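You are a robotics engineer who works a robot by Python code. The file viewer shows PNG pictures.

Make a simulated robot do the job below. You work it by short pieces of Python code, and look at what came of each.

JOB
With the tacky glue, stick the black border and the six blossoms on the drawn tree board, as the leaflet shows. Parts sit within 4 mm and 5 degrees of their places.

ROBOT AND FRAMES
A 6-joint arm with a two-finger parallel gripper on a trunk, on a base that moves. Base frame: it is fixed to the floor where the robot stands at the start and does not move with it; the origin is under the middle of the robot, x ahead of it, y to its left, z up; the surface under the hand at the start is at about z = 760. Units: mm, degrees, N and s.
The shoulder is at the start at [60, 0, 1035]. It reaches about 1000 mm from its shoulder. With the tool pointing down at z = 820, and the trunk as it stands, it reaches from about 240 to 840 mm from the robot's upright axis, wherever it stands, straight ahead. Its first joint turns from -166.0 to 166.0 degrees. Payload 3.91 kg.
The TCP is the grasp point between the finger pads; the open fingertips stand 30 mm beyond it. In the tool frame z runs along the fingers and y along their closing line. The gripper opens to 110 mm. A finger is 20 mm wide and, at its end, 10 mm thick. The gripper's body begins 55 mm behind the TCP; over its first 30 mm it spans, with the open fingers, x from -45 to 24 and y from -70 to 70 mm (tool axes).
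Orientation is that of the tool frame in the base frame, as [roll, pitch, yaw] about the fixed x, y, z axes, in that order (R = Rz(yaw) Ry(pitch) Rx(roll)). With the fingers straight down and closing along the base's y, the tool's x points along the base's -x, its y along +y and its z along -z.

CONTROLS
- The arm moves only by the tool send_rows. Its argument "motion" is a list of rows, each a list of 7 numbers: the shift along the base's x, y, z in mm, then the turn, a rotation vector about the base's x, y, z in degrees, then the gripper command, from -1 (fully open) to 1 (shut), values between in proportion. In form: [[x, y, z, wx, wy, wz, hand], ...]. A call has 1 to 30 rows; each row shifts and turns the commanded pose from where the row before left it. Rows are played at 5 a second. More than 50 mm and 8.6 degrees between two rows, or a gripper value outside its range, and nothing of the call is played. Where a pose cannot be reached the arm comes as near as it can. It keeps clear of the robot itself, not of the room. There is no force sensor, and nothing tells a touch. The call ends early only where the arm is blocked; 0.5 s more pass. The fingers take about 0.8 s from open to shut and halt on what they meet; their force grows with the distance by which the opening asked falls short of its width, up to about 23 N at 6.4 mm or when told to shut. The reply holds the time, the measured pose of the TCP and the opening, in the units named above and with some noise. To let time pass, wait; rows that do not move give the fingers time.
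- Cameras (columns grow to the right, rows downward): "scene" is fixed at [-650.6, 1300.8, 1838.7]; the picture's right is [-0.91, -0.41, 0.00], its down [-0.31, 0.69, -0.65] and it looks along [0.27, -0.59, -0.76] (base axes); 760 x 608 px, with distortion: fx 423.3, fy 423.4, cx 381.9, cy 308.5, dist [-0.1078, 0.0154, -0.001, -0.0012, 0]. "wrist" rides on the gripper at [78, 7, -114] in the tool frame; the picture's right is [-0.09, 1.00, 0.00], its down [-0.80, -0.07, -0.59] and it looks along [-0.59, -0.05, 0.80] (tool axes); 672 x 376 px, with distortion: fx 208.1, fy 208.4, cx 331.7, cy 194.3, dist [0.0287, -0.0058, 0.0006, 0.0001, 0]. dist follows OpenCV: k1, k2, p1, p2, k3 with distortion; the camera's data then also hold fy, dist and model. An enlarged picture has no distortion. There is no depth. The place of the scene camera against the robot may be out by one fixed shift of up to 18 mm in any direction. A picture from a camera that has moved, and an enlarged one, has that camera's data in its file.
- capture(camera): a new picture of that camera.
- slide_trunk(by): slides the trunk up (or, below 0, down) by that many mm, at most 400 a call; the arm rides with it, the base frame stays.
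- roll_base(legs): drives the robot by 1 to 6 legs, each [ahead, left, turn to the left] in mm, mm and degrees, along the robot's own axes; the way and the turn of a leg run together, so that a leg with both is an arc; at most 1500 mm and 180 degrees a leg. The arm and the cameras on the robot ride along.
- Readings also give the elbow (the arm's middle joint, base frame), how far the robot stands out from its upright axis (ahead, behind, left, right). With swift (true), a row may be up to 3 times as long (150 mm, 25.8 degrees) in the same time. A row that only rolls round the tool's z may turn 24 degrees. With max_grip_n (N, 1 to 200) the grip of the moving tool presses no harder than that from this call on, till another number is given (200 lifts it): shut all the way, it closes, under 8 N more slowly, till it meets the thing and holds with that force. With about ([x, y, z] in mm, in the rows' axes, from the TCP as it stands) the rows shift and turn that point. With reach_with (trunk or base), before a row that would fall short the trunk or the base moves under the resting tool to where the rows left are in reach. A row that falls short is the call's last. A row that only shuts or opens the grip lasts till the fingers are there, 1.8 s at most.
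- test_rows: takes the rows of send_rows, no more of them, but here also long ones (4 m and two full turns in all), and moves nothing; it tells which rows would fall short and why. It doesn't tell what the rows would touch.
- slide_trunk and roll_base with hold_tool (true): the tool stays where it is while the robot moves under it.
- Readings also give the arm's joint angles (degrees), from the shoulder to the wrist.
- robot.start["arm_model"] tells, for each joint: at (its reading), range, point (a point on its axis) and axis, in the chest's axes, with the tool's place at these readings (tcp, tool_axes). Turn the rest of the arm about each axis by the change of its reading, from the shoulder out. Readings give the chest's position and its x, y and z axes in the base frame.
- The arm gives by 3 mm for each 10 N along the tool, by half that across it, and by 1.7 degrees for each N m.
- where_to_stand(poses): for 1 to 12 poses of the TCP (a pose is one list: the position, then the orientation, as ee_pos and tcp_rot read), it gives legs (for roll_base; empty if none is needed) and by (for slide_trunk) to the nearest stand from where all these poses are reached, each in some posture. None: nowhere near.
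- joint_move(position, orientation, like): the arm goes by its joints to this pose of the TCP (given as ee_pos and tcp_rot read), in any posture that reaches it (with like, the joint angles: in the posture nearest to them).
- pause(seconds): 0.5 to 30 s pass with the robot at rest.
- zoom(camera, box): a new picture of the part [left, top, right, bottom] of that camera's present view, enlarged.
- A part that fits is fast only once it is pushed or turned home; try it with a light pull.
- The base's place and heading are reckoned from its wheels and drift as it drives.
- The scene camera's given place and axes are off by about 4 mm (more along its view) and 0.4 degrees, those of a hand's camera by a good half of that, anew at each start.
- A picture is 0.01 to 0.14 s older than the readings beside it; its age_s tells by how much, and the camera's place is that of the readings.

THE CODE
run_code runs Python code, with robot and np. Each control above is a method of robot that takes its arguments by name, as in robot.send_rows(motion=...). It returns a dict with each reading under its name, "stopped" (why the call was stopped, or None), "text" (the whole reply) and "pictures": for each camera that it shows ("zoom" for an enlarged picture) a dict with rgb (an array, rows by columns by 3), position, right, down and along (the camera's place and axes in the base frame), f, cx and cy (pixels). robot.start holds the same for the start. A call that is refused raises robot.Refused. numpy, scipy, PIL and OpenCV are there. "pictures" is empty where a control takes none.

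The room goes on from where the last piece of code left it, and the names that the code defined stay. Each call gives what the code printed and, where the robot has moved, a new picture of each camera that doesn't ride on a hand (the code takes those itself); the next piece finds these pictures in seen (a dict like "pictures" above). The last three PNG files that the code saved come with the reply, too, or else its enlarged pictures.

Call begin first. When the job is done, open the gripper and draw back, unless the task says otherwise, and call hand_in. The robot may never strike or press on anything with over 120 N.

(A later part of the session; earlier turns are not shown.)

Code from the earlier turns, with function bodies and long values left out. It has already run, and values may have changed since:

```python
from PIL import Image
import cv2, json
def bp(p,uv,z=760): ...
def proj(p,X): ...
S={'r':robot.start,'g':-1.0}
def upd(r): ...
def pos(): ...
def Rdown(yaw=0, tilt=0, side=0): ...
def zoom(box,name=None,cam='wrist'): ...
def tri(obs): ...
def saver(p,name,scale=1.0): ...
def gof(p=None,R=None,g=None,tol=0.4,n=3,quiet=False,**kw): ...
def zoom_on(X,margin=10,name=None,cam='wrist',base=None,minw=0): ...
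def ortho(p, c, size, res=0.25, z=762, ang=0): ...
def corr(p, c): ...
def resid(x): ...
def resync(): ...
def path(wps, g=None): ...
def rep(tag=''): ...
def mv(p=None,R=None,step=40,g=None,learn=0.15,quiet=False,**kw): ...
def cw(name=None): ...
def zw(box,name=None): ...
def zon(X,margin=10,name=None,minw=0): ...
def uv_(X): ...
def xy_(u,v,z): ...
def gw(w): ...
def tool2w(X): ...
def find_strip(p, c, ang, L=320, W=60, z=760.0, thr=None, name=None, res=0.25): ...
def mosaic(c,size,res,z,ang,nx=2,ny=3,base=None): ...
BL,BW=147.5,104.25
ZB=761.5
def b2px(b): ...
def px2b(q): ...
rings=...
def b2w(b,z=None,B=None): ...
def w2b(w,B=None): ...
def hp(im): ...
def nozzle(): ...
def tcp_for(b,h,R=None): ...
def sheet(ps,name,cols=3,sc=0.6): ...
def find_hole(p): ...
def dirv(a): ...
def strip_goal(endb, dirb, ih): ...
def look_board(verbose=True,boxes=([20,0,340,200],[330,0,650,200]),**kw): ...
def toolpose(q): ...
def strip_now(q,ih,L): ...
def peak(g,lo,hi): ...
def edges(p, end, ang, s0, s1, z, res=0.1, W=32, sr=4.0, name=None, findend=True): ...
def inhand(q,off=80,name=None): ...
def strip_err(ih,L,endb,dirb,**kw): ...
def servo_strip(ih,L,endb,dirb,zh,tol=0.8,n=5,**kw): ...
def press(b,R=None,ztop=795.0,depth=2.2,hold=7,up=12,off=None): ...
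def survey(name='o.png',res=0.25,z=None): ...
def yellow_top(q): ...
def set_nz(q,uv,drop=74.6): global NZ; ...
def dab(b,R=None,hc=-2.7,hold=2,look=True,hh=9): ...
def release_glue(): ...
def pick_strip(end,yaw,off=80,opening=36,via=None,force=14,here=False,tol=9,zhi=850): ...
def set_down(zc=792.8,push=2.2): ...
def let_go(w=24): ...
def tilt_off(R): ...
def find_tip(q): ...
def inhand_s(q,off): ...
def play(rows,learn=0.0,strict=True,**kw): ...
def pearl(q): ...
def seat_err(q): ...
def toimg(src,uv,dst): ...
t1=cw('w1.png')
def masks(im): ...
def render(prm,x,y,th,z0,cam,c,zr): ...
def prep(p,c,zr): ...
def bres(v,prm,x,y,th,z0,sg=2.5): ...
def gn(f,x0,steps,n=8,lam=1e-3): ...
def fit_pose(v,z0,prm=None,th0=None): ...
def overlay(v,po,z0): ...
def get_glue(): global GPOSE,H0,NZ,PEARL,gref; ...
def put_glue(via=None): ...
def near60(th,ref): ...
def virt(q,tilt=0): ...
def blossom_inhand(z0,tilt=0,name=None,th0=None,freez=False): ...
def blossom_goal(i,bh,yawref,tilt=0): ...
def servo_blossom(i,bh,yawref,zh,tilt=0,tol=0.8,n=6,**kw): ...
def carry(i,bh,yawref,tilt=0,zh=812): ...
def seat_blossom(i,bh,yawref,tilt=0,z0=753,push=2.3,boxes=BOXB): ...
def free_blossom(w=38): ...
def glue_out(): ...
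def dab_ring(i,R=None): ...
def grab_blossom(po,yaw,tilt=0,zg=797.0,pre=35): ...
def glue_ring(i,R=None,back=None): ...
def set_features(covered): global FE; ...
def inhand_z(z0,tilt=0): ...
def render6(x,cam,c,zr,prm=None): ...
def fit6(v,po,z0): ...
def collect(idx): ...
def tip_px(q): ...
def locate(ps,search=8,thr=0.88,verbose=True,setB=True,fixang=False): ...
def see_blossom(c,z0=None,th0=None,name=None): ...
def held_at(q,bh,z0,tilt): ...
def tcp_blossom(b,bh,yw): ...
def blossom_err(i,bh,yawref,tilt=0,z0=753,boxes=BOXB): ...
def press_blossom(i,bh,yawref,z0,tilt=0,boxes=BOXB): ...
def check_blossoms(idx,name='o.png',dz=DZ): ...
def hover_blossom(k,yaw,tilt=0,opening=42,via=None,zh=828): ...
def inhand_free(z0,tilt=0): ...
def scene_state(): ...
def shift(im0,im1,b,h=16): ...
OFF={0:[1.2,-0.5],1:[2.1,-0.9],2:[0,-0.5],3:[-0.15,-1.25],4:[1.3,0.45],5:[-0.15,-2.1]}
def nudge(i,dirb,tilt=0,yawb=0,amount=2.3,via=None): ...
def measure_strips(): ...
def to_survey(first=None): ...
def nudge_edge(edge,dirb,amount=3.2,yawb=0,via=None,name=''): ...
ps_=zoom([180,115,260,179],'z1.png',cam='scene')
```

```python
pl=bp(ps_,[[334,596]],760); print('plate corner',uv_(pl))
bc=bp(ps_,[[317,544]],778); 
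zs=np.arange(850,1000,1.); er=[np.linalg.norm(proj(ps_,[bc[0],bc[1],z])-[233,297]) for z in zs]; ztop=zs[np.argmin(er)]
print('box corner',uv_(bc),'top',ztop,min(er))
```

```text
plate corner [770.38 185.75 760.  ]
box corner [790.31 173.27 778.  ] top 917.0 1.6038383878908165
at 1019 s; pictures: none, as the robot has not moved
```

```python
S['ang']=S['B'][2]
play(path([(xy_(540,280,1040),Rdown(-10,0),40),(xy_(560,220,900),Rdown(-10,0),40)],g=1.0),learn=0.2,max_grip_n=10)
play([[0,0,0,0,0,0,1.0]]*3); rep()
nudge_edge([70,-105.9],90,amount=4.2,name='right')
nudge_edge([148.8,-58],180,amount=4.0,name='top',via=[(b2w([120,-75],845),None,30)])
nudge_edge([-148.2,-30],0,amount=4.0,name='bottom',via=[(b2w([60,-60],850),None,35)])
to_survey([(b2w([-90,-20],890),None,35)]); im=measure_strips(); check_blossoms([0,1,2,3,4,5],'b.png'); Image.fromarray(im).save('o.png')
```

```text
at [589.1 115.5 899.6] dev [-0.97 -0.58 -0.36] rot dev [0.1  0.   0.14] w 50.0 t 1022.1
right z 793.4 pushed 3.1 board moved (array([-1.19,  1.49], dtype=float32), 0.9881049990653992) (array([-0.68,  2.52], dtype=float32), 0.9859788417816162) t 1028.5
locate: no marks
top z 792.5 pushed 3.1 board moved (array([-2.02,  0.9 ], dtype=float32), 0.9926056265830994) (array([-2.2 ,  0.42], dtype=float32), 0.9929994940757751) t 1034.8
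locate: no marks
bottom z 793.7 pushed 4.8 board moved (array([ 7.77, -0.11], dtype=float32), 0.9844862818717957) (array([8.1 , 0.82], dtype=float32), 0.9934790134429932) t 1042.0
board [613.38 212.51 -11.06 760.55] change [3.94 3.79 0.54] n 5 med/max res 0.13 0.15
  left outer [105.11 107.06]
  left ends [-147.83  148.36]
  right outer [-104.81 -106.21]
  right ends [-147.45  148.23]
  top outer [149.58 149.31]
  top right end [-83.48]
  bottom outer [-148.12 -148.08]
board [613.38 212.46 -11.06 760.61] change [ 0.   -0.05 -0.  ] n 5 med/max res 0.12 0.13
ring 0 off [ 1.07 -0.32] turn 0.1 cost 12.9 | with lean [ 1.36 -0.22] lean [ 0.43 -2.56] cost 9.3
ring 1 off [ 2.25 -0.71] turn -0.2 cost 9.3 | with lean [ 2.48 -0.78] lean [-0.93 -1.68] cost 7.6
ring 2 off [-0.   -0.46] turn -0.7 cost 23.5 | with lean [ 0.14 -0.11] lean [ 2.51 -1.78] cost 20.7
ring 3 off [-0.03 -1.29] turn 0.1 cost 10.8 | with lean [ 0.07 -1.57] lean [-2.22 -0.25] cost 9.5
ring 4 off [1.23 0.65] turn 0.2 cost 18.1 | with lean [1.61 0.56] lean [-1.25 -2.7 ] cost 15.8
ring 5 off [-0.15 -2.15] turn 1.4 cost 21.5 | with lean [-0.2 -2. ] lean [1.28 0.1 ] cost 21.2
at 1046 s; pictures: scene, b.png, o.png
```

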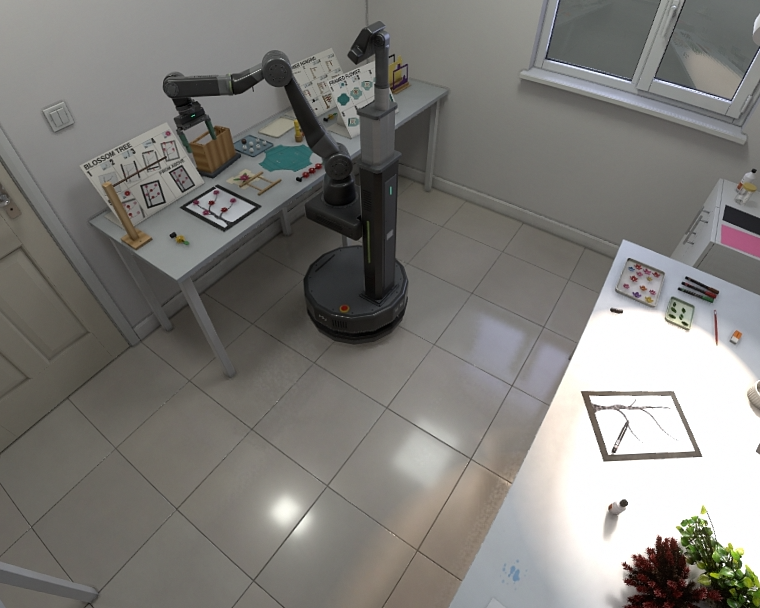

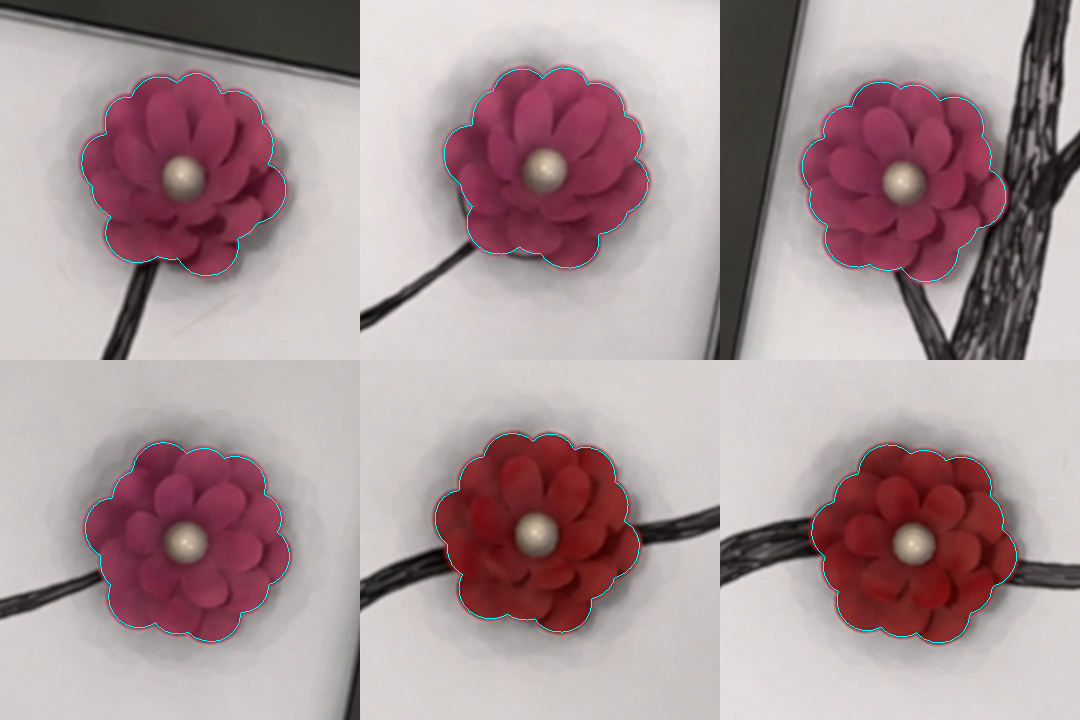

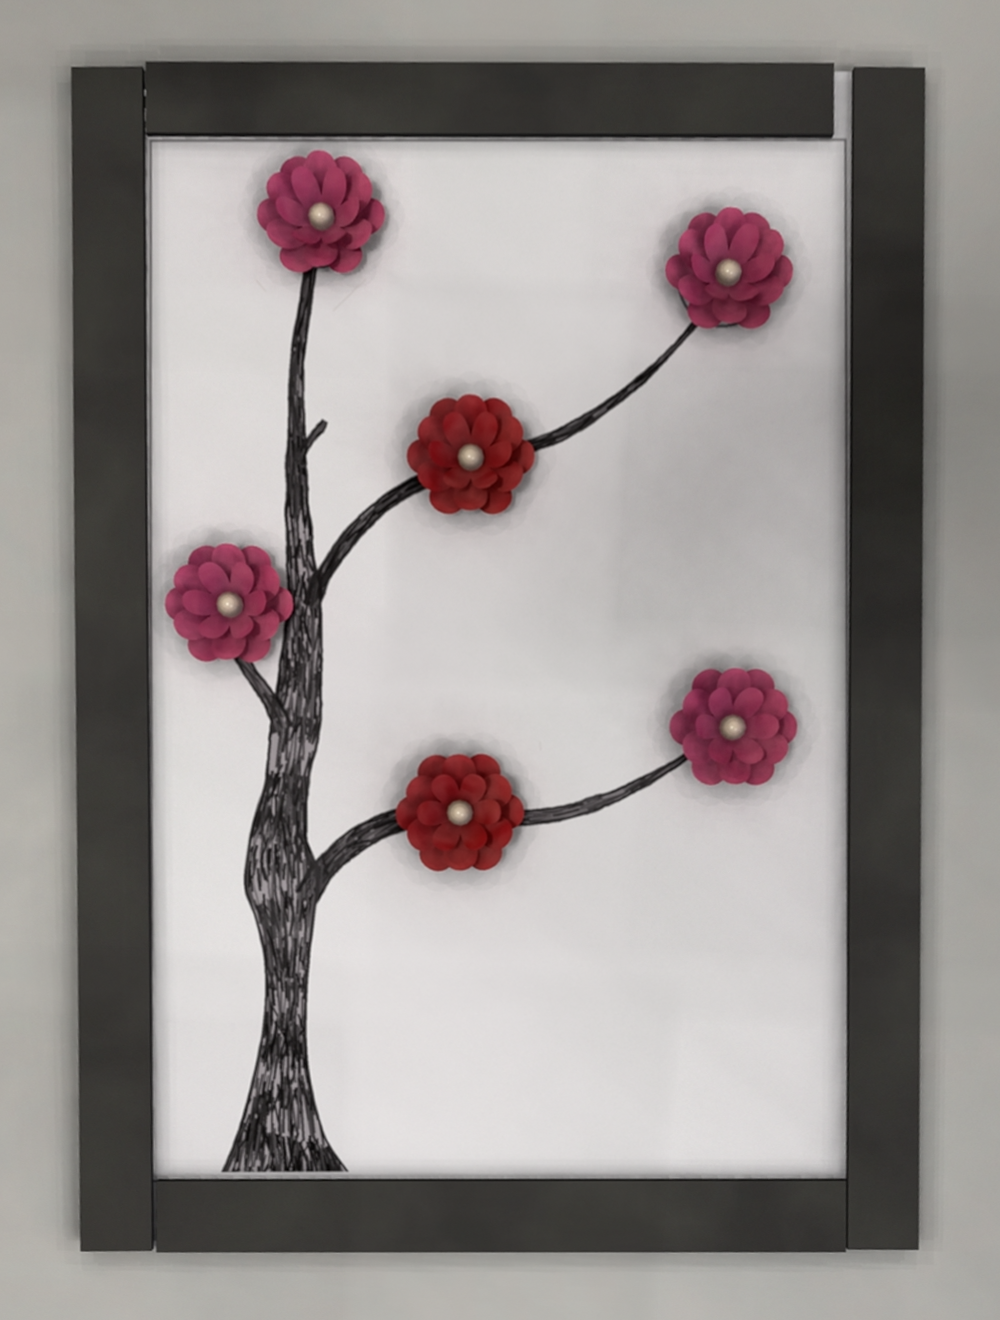

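```python
r=robot.pause(seconds=0.5)
print(r['text'])
try:
    play(path([(xy_(500,100,1080),Rdown(-10,0),40)],g=-1),learn=0.2)
except Exception as e:
    print('err',e)
r=robot.pause(seconds=1)
print(r['text'])
```

```text
clock: 1046.3
ee_pos: [621.1, 203.4, 1074.6]
tcp_rot: [180.0, -13.0, 171.1]
width: 109.9
joint angles: [-48.8, 31.9, 0.0, 53.1, 9.8, 103.5, 48.8]
elbow: [341.7, 18.7, 1306.8]
trunk travel left (down, up): [-329.0, 211.0]
robot x, y, heading: [134.1, -87.5, -10.6]
stands out: [528.0, 280.0, 466.0, 280.0]
chest position: [135.8, -83.7, 914.2]
chest axes: [[0.983, -0.1836, -0.0007], [0.1836, 0.983, -0.0013], [0.0009, 0.0011, 1.0]]
clock: 1049.1
ee_pos: [509.9, 6.9, 1081.3]
tcp_rot: [-179.9, 0.0, 170.1]
width: 109.9
joint angles: [-39.9, 2.3, 0.0, 89.1, 0.1, 88.7, 39.2]
elbow: [162.8, -112.2, 1347.6]
trunk travel left (down, up): [-329.0, 211.0]
robot x, y, heading: [134.1, -87.5, -10.6]
stands out: [402.0, 280.0, 280.0, 280.0]
chest position: [134.6, -84.4, 913.7]
chest axes: [[0.983, -0.1836, 0.0], [0.1836, 0.983, -0.0004], [0.0001, 0.0003, 1.0]]
at 1049 s; pictures: scene
```

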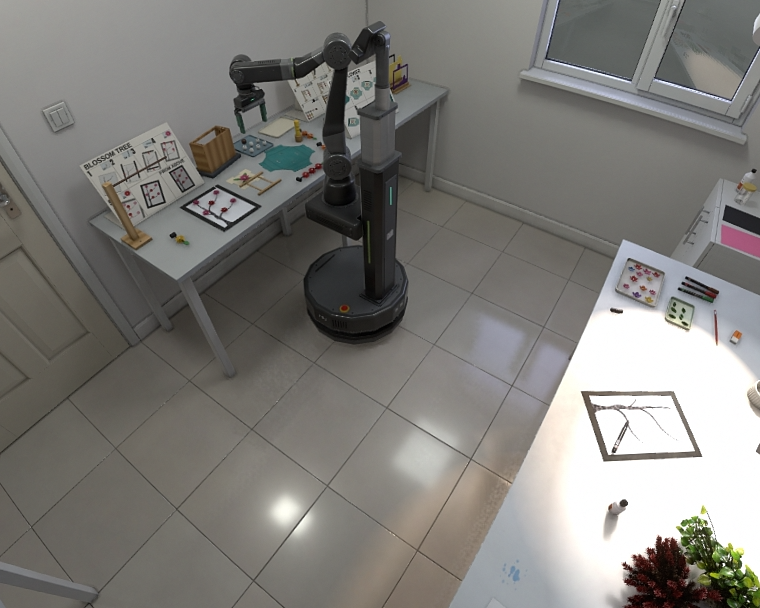

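```python
from PIL import Image
r=robot.zoom(camera='scene',box=[70,110,290,286])
Image.fromarray(r['pictures']['zoom']['rgb']).save('final_a.png')
r=robot.zoom(camera='scene',box=[165,160,285,256])
Image.fromarray(r['pictures']['zoom']['rgb']).save('final_b.png')
r=robot.capture(camera='wrist')
Image.fromarray(r['pictures']['wrist']['rgb']).resize((1344,752)).save('final_c.png')
```

```text
at 1049 s; pictures: final_a.png, final_b.png, final_c.png
```

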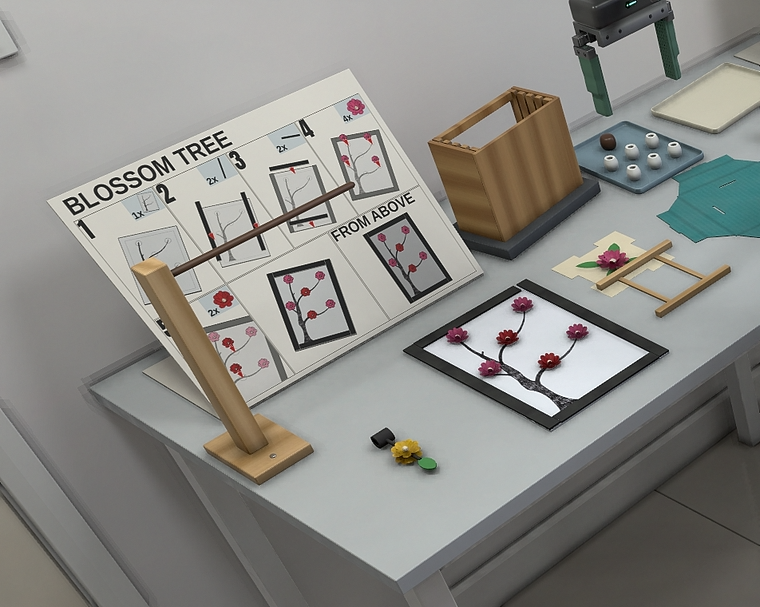

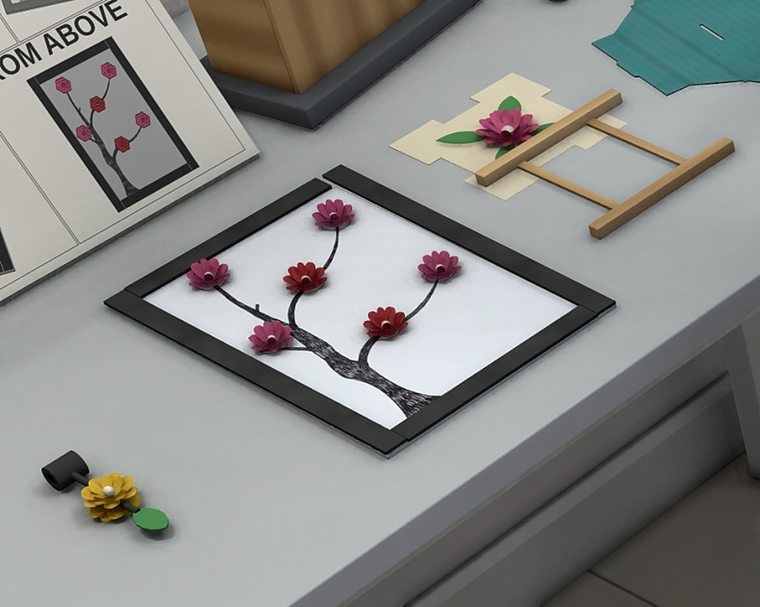

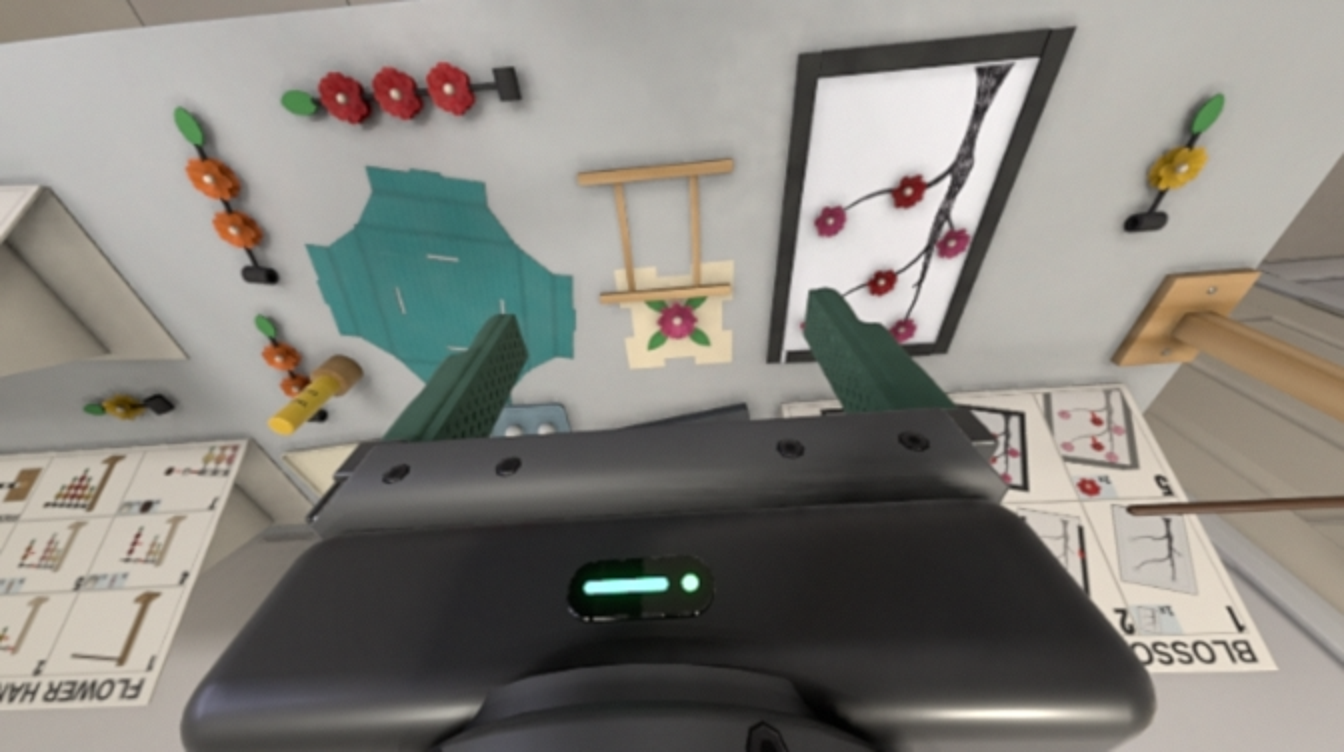

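Request:
hand_in()

```text
Handed in.
```

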